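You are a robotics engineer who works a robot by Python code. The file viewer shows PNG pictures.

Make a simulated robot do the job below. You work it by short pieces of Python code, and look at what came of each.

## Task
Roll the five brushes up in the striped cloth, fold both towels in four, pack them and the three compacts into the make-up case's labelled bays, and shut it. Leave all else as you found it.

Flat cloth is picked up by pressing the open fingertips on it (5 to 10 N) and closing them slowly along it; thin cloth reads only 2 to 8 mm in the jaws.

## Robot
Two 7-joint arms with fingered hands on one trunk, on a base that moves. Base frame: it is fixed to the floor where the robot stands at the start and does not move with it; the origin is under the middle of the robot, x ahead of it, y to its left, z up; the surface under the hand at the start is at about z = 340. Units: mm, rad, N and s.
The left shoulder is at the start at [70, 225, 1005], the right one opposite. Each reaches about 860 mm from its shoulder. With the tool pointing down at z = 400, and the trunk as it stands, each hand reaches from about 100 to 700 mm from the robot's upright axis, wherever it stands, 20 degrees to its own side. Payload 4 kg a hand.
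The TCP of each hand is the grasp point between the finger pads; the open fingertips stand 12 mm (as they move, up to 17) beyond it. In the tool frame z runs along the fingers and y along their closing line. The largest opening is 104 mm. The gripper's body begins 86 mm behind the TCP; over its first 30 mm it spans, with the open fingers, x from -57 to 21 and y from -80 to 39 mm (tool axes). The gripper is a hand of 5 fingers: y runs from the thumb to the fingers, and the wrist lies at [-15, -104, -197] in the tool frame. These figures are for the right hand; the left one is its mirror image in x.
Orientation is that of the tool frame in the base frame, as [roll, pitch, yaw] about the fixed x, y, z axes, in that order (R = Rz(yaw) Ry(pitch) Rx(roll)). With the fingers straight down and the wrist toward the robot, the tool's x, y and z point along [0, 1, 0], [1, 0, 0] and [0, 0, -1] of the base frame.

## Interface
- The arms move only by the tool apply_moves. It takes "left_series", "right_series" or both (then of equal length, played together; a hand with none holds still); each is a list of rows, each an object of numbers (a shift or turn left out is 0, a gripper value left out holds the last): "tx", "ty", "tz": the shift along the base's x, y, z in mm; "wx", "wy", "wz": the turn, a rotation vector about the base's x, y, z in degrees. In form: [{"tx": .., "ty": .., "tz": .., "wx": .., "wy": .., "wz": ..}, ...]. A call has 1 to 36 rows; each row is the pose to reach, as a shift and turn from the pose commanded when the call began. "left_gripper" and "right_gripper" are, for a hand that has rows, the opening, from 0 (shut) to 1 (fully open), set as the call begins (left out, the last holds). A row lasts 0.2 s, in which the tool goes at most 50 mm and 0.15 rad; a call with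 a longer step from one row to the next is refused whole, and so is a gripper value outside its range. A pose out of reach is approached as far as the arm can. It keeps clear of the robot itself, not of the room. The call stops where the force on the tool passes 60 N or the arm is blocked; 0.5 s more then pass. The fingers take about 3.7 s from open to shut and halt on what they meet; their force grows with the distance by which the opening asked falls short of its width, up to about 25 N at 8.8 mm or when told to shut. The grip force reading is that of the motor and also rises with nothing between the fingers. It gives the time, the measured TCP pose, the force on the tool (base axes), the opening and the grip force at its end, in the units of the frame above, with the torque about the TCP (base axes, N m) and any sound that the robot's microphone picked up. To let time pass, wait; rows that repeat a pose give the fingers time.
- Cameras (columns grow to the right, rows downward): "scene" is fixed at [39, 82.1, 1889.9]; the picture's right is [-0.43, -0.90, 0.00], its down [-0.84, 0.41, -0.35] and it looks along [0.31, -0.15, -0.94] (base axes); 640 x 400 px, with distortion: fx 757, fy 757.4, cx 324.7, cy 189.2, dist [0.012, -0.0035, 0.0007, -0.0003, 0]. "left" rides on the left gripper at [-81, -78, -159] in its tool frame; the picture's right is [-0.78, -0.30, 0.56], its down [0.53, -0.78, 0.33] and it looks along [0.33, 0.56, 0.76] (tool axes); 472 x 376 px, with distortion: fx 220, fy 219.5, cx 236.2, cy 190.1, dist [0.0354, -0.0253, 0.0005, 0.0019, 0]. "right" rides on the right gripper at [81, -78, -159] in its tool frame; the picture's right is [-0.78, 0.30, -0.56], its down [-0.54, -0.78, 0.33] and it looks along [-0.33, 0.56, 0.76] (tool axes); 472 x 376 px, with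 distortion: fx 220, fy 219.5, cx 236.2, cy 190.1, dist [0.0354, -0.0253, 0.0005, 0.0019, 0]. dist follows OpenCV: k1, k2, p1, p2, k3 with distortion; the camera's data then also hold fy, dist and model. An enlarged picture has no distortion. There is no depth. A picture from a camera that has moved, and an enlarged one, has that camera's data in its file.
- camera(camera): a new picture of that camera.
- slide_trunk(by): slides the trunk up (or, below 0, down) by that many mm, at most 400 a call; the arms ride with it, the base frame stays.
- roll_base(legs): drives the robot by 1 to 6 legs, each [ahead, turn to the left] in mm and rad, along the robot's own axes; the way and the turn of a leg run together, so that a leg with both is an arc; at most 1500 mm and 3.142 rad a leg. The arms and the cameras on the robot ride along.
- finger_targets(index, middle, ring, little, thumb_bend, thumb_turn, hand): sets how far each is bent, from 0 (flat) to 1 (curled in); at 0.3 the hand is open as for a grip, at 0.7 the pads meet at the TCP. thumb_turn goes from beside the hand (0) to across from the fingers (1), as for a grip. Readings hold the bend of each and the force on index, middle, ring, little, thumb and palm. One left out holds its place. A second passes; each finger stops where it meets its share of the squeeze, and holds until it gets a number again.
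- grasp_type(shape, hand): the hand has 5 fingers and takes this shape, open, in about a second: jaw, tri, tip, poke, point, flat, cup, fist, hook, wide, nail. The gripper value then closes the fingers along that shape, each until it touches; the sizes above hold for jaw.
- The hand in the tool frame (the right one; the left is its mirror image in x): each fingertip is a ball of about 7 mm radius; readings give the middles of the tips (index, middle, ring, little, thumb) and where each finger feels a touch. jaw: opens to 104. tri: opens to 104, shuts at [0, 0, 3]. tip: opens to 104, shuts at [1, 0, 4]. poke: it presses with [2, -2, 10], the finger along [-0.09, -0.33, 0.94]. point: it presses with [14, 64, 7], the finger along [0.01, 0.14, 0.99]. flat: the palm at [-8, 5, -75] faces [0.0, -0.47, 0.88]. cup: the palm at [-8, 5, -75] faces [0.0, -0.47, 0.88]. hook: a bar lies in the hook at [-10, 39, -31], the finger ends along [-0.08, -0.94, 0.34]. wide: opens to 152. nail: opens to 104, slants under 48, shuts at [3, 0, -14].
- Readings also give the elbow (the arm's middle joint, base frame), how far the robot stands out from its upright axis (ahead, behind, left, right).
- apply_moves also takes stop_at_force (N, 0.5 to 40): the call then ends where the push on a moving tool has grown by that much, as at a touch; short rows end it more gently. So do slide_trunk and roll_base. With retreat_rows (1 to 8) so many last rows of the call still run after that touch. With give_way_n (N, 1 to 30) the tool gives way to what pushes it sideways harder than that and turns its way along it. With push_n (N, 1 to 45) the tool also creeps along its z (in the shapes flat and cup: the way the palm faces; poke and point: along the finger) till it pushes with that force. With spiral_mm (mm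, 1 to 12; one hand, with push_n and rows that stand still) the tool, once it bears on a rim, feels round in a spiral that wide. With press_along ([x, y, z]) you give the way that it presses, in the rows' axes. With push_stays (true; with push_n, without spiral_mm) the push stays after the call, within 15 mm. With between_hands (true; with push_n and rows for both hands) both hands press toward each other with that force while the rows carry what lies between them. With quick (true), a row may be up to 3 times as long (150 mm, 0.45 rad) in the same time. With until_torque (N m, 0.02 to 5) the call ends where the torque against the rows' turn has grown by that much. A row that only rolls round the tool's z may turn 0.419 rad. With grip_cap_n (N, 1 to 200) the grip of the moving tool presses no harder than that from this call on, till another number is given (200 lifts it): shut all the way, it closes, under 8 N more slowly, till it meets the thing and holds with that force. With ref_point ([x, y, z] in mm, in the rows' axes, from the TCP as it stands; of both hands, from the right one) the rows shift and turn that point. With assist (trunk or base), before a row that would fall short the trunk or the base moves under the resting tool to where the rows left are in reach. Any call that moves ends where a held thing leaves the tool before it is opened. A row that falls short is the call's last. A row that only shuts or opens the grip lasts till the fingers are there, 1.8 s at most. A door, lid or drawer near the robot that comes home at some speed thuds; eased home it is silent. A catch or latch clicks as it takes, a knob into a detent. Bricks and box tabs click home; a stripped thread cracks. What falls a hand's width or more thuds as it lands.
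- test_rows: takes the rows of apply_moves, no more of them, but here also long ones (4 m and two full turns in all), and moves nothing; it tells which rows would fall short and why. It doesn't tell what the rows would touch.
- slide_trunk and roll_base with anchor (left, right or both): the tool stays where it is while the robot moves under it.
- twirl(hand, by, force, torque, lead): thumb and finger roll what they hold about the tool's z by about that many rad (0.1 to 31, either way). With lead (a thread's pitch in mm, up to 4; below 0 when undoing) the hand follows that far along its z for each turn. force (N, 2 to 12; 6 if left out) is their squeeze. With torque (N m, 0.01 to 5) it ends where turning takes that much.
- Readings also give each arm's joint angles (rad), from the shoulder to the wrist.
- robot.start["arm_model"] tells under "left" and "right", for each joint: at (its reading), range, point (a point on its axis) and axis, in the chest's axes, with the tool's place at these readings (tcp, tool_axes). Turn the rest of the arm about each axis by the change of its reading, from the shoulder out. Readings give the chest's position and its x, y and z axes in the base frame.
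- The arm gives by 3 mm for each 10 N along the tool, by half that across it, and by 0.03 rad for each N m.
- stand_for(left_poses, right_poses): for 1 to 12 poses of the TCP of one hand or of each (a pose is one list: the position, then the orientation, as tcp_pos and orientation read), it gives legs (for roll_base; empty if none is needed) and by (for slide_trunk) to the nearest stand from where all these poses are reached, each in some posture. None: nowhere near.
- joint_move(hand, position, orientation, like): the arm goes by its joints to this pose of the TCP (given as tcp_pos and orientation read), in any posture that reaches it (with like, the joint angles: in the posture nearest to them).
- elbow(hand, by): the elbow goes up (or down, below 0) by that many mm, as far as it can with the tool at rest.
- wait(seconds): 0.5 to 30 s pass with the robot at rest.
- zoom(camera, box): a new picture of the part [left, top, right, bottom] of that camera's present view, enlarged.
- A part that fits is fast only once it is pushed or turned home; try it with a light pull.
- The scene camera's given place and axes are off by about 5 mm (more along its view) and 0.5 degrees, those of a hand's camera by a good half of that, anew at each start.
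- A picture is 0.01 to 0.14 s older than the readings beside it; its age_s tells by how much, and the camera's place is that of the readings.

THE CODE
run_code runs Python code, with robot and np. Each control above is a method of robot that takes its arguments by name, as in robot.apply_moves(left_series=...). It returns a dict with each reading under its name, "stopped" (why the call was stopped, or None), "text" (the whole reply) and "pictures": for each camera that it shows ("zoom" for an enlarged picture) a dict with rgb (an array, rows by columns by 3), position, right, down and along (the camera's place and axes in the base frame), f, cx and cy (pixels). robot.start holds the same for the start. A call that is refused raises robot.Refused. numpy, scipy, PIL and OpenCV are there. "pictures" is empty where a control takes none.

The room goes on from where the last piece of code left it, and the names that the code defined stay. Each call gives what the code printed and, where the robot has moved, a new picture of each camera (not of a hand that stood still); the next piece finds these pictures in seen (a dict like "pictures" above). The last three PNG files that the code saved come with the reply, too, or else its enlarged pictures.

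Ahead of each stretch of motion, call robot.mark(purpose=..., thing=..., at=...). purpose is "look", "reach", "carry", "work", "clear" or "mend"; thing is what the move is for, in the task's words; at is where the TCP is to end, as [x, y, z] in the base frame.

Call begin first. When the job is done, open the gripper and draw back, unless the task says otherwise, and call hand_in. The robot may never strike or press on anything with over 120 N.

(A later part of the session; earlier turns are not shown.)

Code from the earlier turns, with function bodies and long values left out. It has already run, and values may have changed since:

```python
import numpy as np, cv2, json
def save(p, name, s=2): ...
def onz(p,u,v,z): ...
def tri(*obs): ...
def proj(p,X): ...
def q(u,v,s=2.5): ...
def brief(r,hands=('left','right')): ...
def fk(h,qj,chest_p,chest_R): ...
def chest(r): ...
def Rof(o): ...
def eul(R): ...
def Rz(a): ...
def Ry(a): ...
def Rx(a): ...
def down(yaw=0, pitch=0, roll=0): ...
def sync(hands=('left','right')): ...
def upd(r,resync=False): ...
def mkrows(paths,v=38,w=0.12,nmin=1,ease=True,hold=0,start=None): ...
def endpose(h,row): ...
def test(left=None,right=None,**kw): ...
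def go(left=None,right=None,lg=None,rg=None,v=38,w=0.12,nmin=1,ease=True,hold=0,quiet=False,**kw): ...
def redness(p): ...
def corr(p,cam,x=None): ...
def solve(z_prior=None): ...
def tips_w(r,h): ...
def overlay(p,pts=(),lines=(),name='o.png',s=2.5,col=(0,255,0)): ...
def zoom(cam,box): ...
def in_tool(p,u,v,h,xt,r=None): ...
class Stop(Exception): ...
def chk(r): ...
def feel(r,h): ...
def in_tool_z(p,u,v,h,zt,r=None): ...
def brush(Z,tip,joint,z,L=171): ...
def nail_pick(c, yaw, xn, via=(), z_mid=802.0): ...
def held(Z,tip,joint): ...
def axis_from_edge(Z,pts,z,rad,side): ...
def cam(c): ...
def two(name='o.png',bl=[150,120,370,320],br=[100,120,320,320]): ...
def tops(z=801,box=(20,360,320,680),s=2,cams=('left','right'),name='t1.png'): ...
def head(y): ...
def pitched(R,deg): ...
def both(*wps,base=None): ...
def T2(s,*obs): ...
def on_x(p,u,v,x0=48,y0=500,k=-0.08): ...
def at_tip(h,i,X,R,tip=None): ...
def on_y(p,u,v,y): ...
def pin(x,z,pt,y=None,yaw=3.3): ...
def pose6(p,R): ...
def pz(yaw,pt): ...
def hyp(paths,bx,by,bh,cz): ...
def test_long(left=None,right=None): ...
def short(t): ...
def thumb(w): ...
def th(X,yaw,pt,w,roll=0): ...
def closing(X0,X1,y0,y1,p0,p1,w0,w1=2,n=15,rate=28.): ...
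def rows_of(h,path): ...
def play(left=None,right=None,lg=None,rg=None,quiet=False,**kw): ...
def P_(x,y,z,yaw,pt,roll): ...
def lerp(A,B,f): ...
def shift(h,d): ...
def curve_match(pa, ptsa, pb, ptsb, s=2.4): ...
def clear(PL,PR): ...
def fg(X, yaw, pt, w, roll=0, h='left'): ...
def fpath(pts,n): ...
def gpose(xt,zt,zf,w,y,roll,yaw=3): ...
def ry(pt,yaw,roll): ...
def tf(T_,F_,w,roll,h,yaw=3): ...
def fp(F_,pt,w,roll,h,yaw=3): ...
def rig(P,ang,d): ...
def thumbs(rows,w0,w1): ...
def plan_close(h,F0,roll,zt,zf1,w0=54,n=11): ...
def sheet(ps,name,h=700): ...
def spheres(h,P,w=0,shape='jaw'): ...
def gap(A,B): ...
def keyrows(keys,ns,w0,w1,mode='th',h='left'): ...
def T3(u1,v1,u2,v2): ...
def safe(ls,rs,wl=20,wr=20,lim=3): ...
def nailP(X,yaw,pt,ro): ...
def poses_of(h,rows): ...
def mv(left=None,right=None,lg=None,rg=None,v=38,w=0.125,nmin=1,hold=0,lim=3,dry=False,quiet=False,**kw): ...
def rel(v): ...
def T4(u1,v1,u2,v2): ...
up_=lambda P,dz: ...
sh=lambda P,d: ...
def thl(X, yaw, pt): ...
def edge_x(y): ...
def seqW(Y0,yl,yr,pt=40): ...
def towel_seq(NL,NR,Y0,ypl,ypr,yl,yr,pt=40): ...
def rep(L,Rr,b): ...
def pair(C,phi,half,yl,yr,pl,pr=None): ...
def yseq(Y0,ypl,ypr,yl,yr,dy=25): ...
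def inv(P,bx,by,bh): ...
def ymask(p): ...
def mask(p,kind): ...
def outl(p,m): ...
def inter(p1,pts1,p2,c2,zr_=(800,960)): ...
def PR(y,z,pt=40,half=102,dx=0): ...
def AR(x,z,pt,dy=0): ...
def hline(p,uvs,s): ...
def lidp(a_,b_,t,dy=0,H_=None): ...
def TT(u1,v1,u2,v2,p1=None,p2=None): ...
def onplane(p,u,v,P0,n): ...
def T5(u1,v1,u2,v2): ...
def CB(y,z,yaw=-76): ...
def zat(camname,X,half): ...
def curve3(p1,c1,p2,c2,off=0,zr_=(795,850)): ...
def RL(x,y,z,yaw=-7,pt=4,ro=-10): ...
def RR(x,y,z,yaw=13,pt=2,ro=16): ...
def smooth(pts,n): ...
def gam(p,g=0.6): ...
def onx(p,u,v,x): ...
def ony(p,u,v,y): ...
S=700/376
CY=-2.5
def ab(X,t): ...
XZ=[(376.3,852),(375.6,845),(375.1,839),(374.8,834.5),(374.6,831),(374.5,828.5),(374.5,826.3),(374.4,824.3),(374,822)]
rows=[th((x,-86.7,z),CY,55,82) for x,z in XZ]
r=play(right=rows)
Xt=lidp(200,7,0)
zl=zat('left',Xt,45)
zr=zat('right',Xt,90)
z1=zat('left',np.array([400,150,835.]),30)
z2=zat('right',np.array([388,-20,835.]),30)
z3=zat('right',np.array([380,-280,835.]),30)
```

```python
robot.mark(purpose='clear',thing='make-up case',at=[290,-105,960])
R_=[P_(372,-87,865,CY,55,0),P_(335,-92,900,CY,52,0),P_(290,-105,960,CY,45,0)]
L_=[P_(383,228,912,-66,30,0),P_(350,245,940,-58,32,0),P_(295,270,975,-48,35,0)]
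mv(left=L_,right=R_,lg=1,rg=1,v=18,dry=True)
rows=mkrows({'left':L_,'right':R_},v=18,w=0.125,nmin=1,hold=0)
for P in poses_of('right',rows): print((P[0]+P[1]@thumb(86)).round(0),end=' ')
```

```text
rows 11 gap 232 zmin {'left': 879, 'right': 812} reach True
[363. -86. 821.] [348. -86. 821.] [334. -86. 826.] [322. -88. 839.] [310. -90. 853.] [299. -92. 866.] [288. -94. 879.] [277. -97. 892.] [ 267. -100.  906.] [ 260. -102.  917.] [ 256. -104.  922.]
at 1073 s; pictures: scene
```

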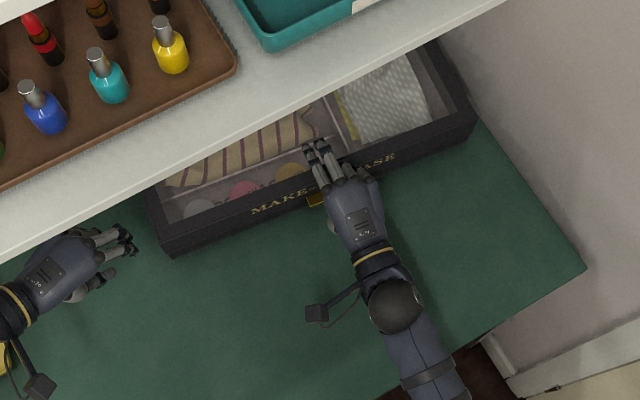

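```python
r=mv(left=L_,right=R_,lg=1,rg=1,v=18)
zs=zat('scene',np.array([470,-90,830.]),140); save(zs,'z1.png')
ps=cam('scene'); sheet([robot.start['pictures']['scene'],ps],'z2.png',h=560)
```

```text
rows 11 gap 232 zmin {'left': 879, 'right': 812} reach True
t 1075.7 stopped: None | base [-271.5, 167.9, -0.012] chest [-269.5, 168.1, 1186.1]
  left pos [292.5, 269.8, 977.1] ori [2.533, -0.004, 0.734] F [1.4, -4.3, -0.6] w 103.0 gf 0.0 elbow [-54.0, 628.0, 1003.0]
  right pos [290.7, -105.6, 960.2] ori [2.36, 0.001, 1.522] F [-1.5, 0.8, -0.3] w 96.8 gf 0.0 elbow [-187.0, -192.0, 884.0]
at 1076 s; pictures: scene, right, left, z1.png, z2.png
```

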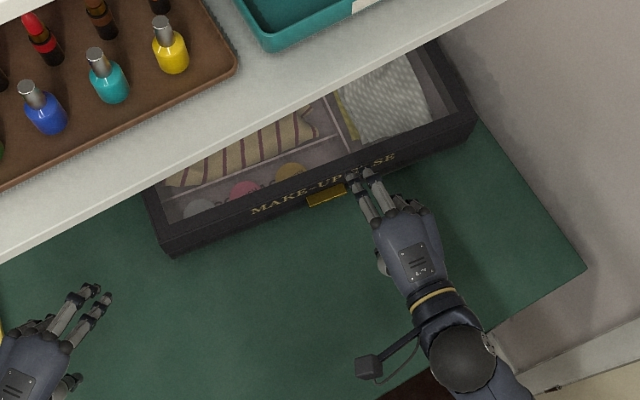

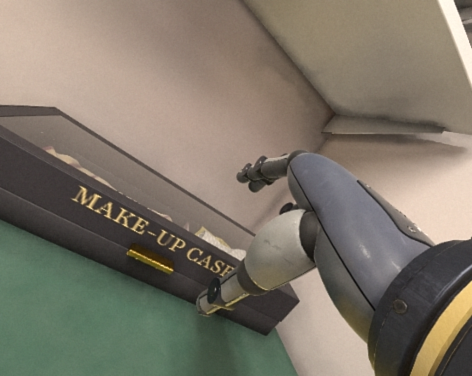

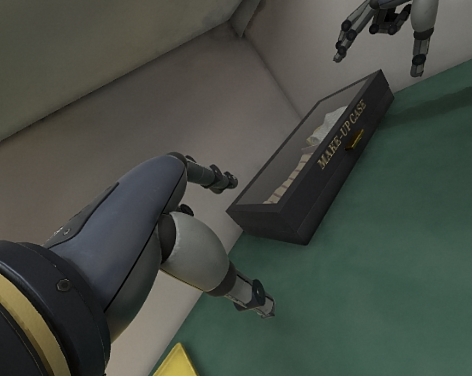

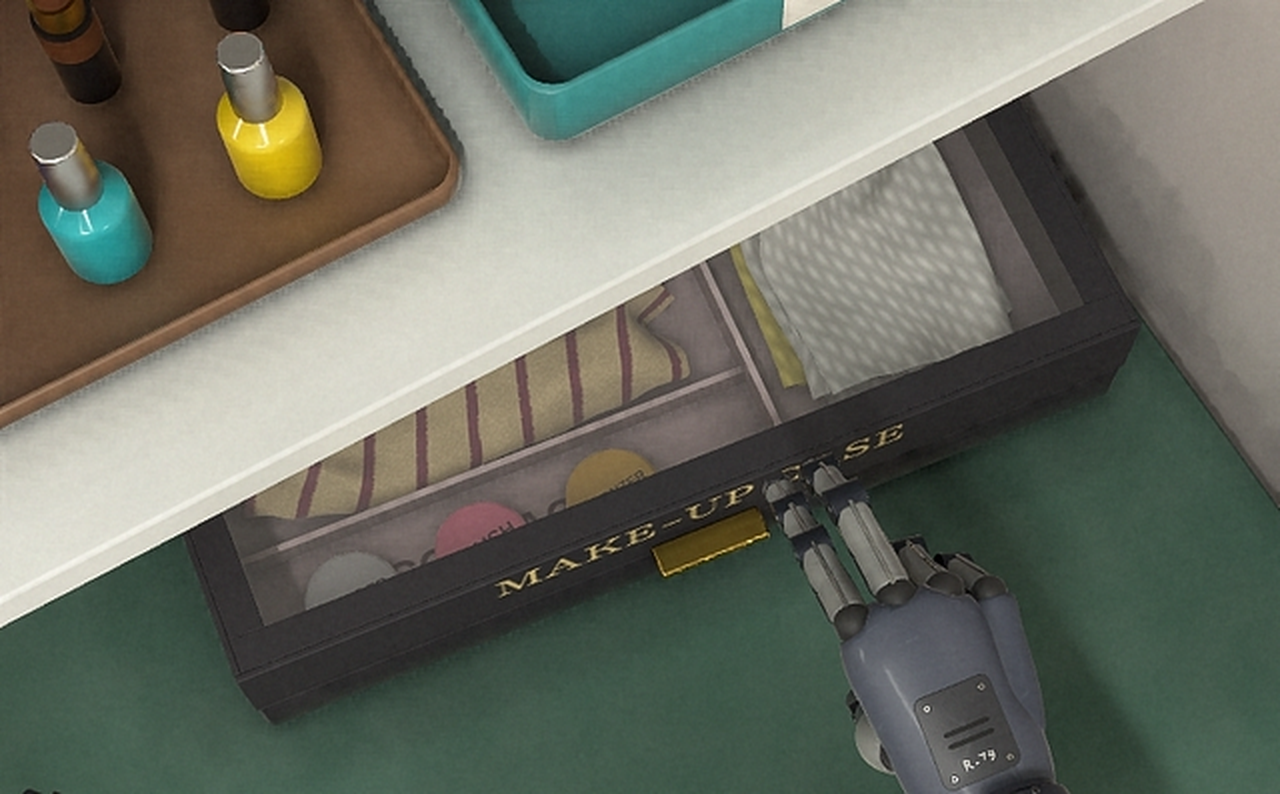

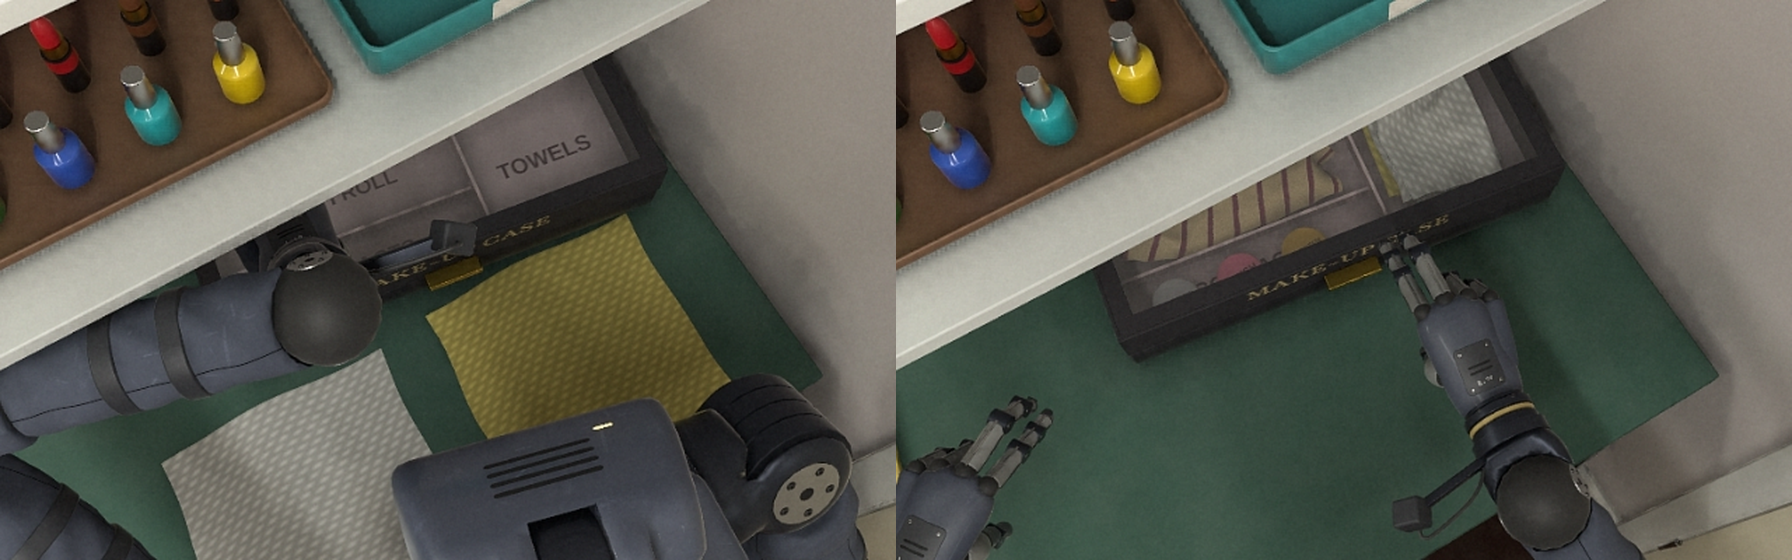

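```python
r=robot.wait(seconds=2); brief(r)
zl=zat('left',np.array([470,-60,850.]),75); zs=zat('scene',np.array([470,-230,830.]),60)
sheet([zl,zs],'z1.png')
```

```text
t 1080.5 stopped: None | base [-271.5, 167.9, -0.012] chest [-269.5, 168.1, 1186.1]
  left pos [292.7, 269.6, 977.1] ori [2.532, -0.004, 0.733] F [1.2, -4.2, -0.6] w 103.0 gf 0.0 elbow [-54.0, 628.0, 1003.0]
  right pos [290.5, -105.3, 960.6] ori [2.36, 0.001, 1.522] F [-1.1, 1.1, -0.3] w 96.8 gf 0.1 elbow [-187.0, -191.0, 884.0]
at 1081 s; pictures: scene
```

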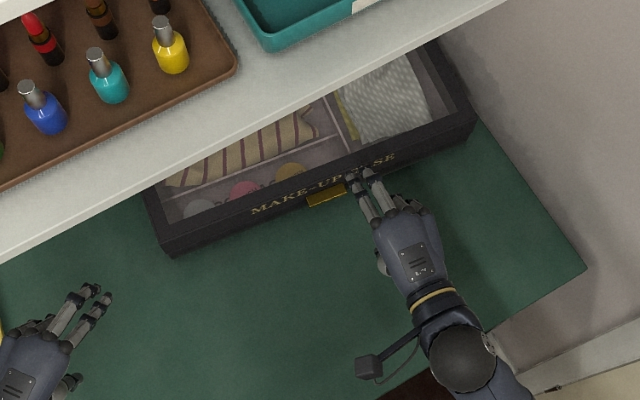

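Request:
hand_in()

```text
Handed in.
```

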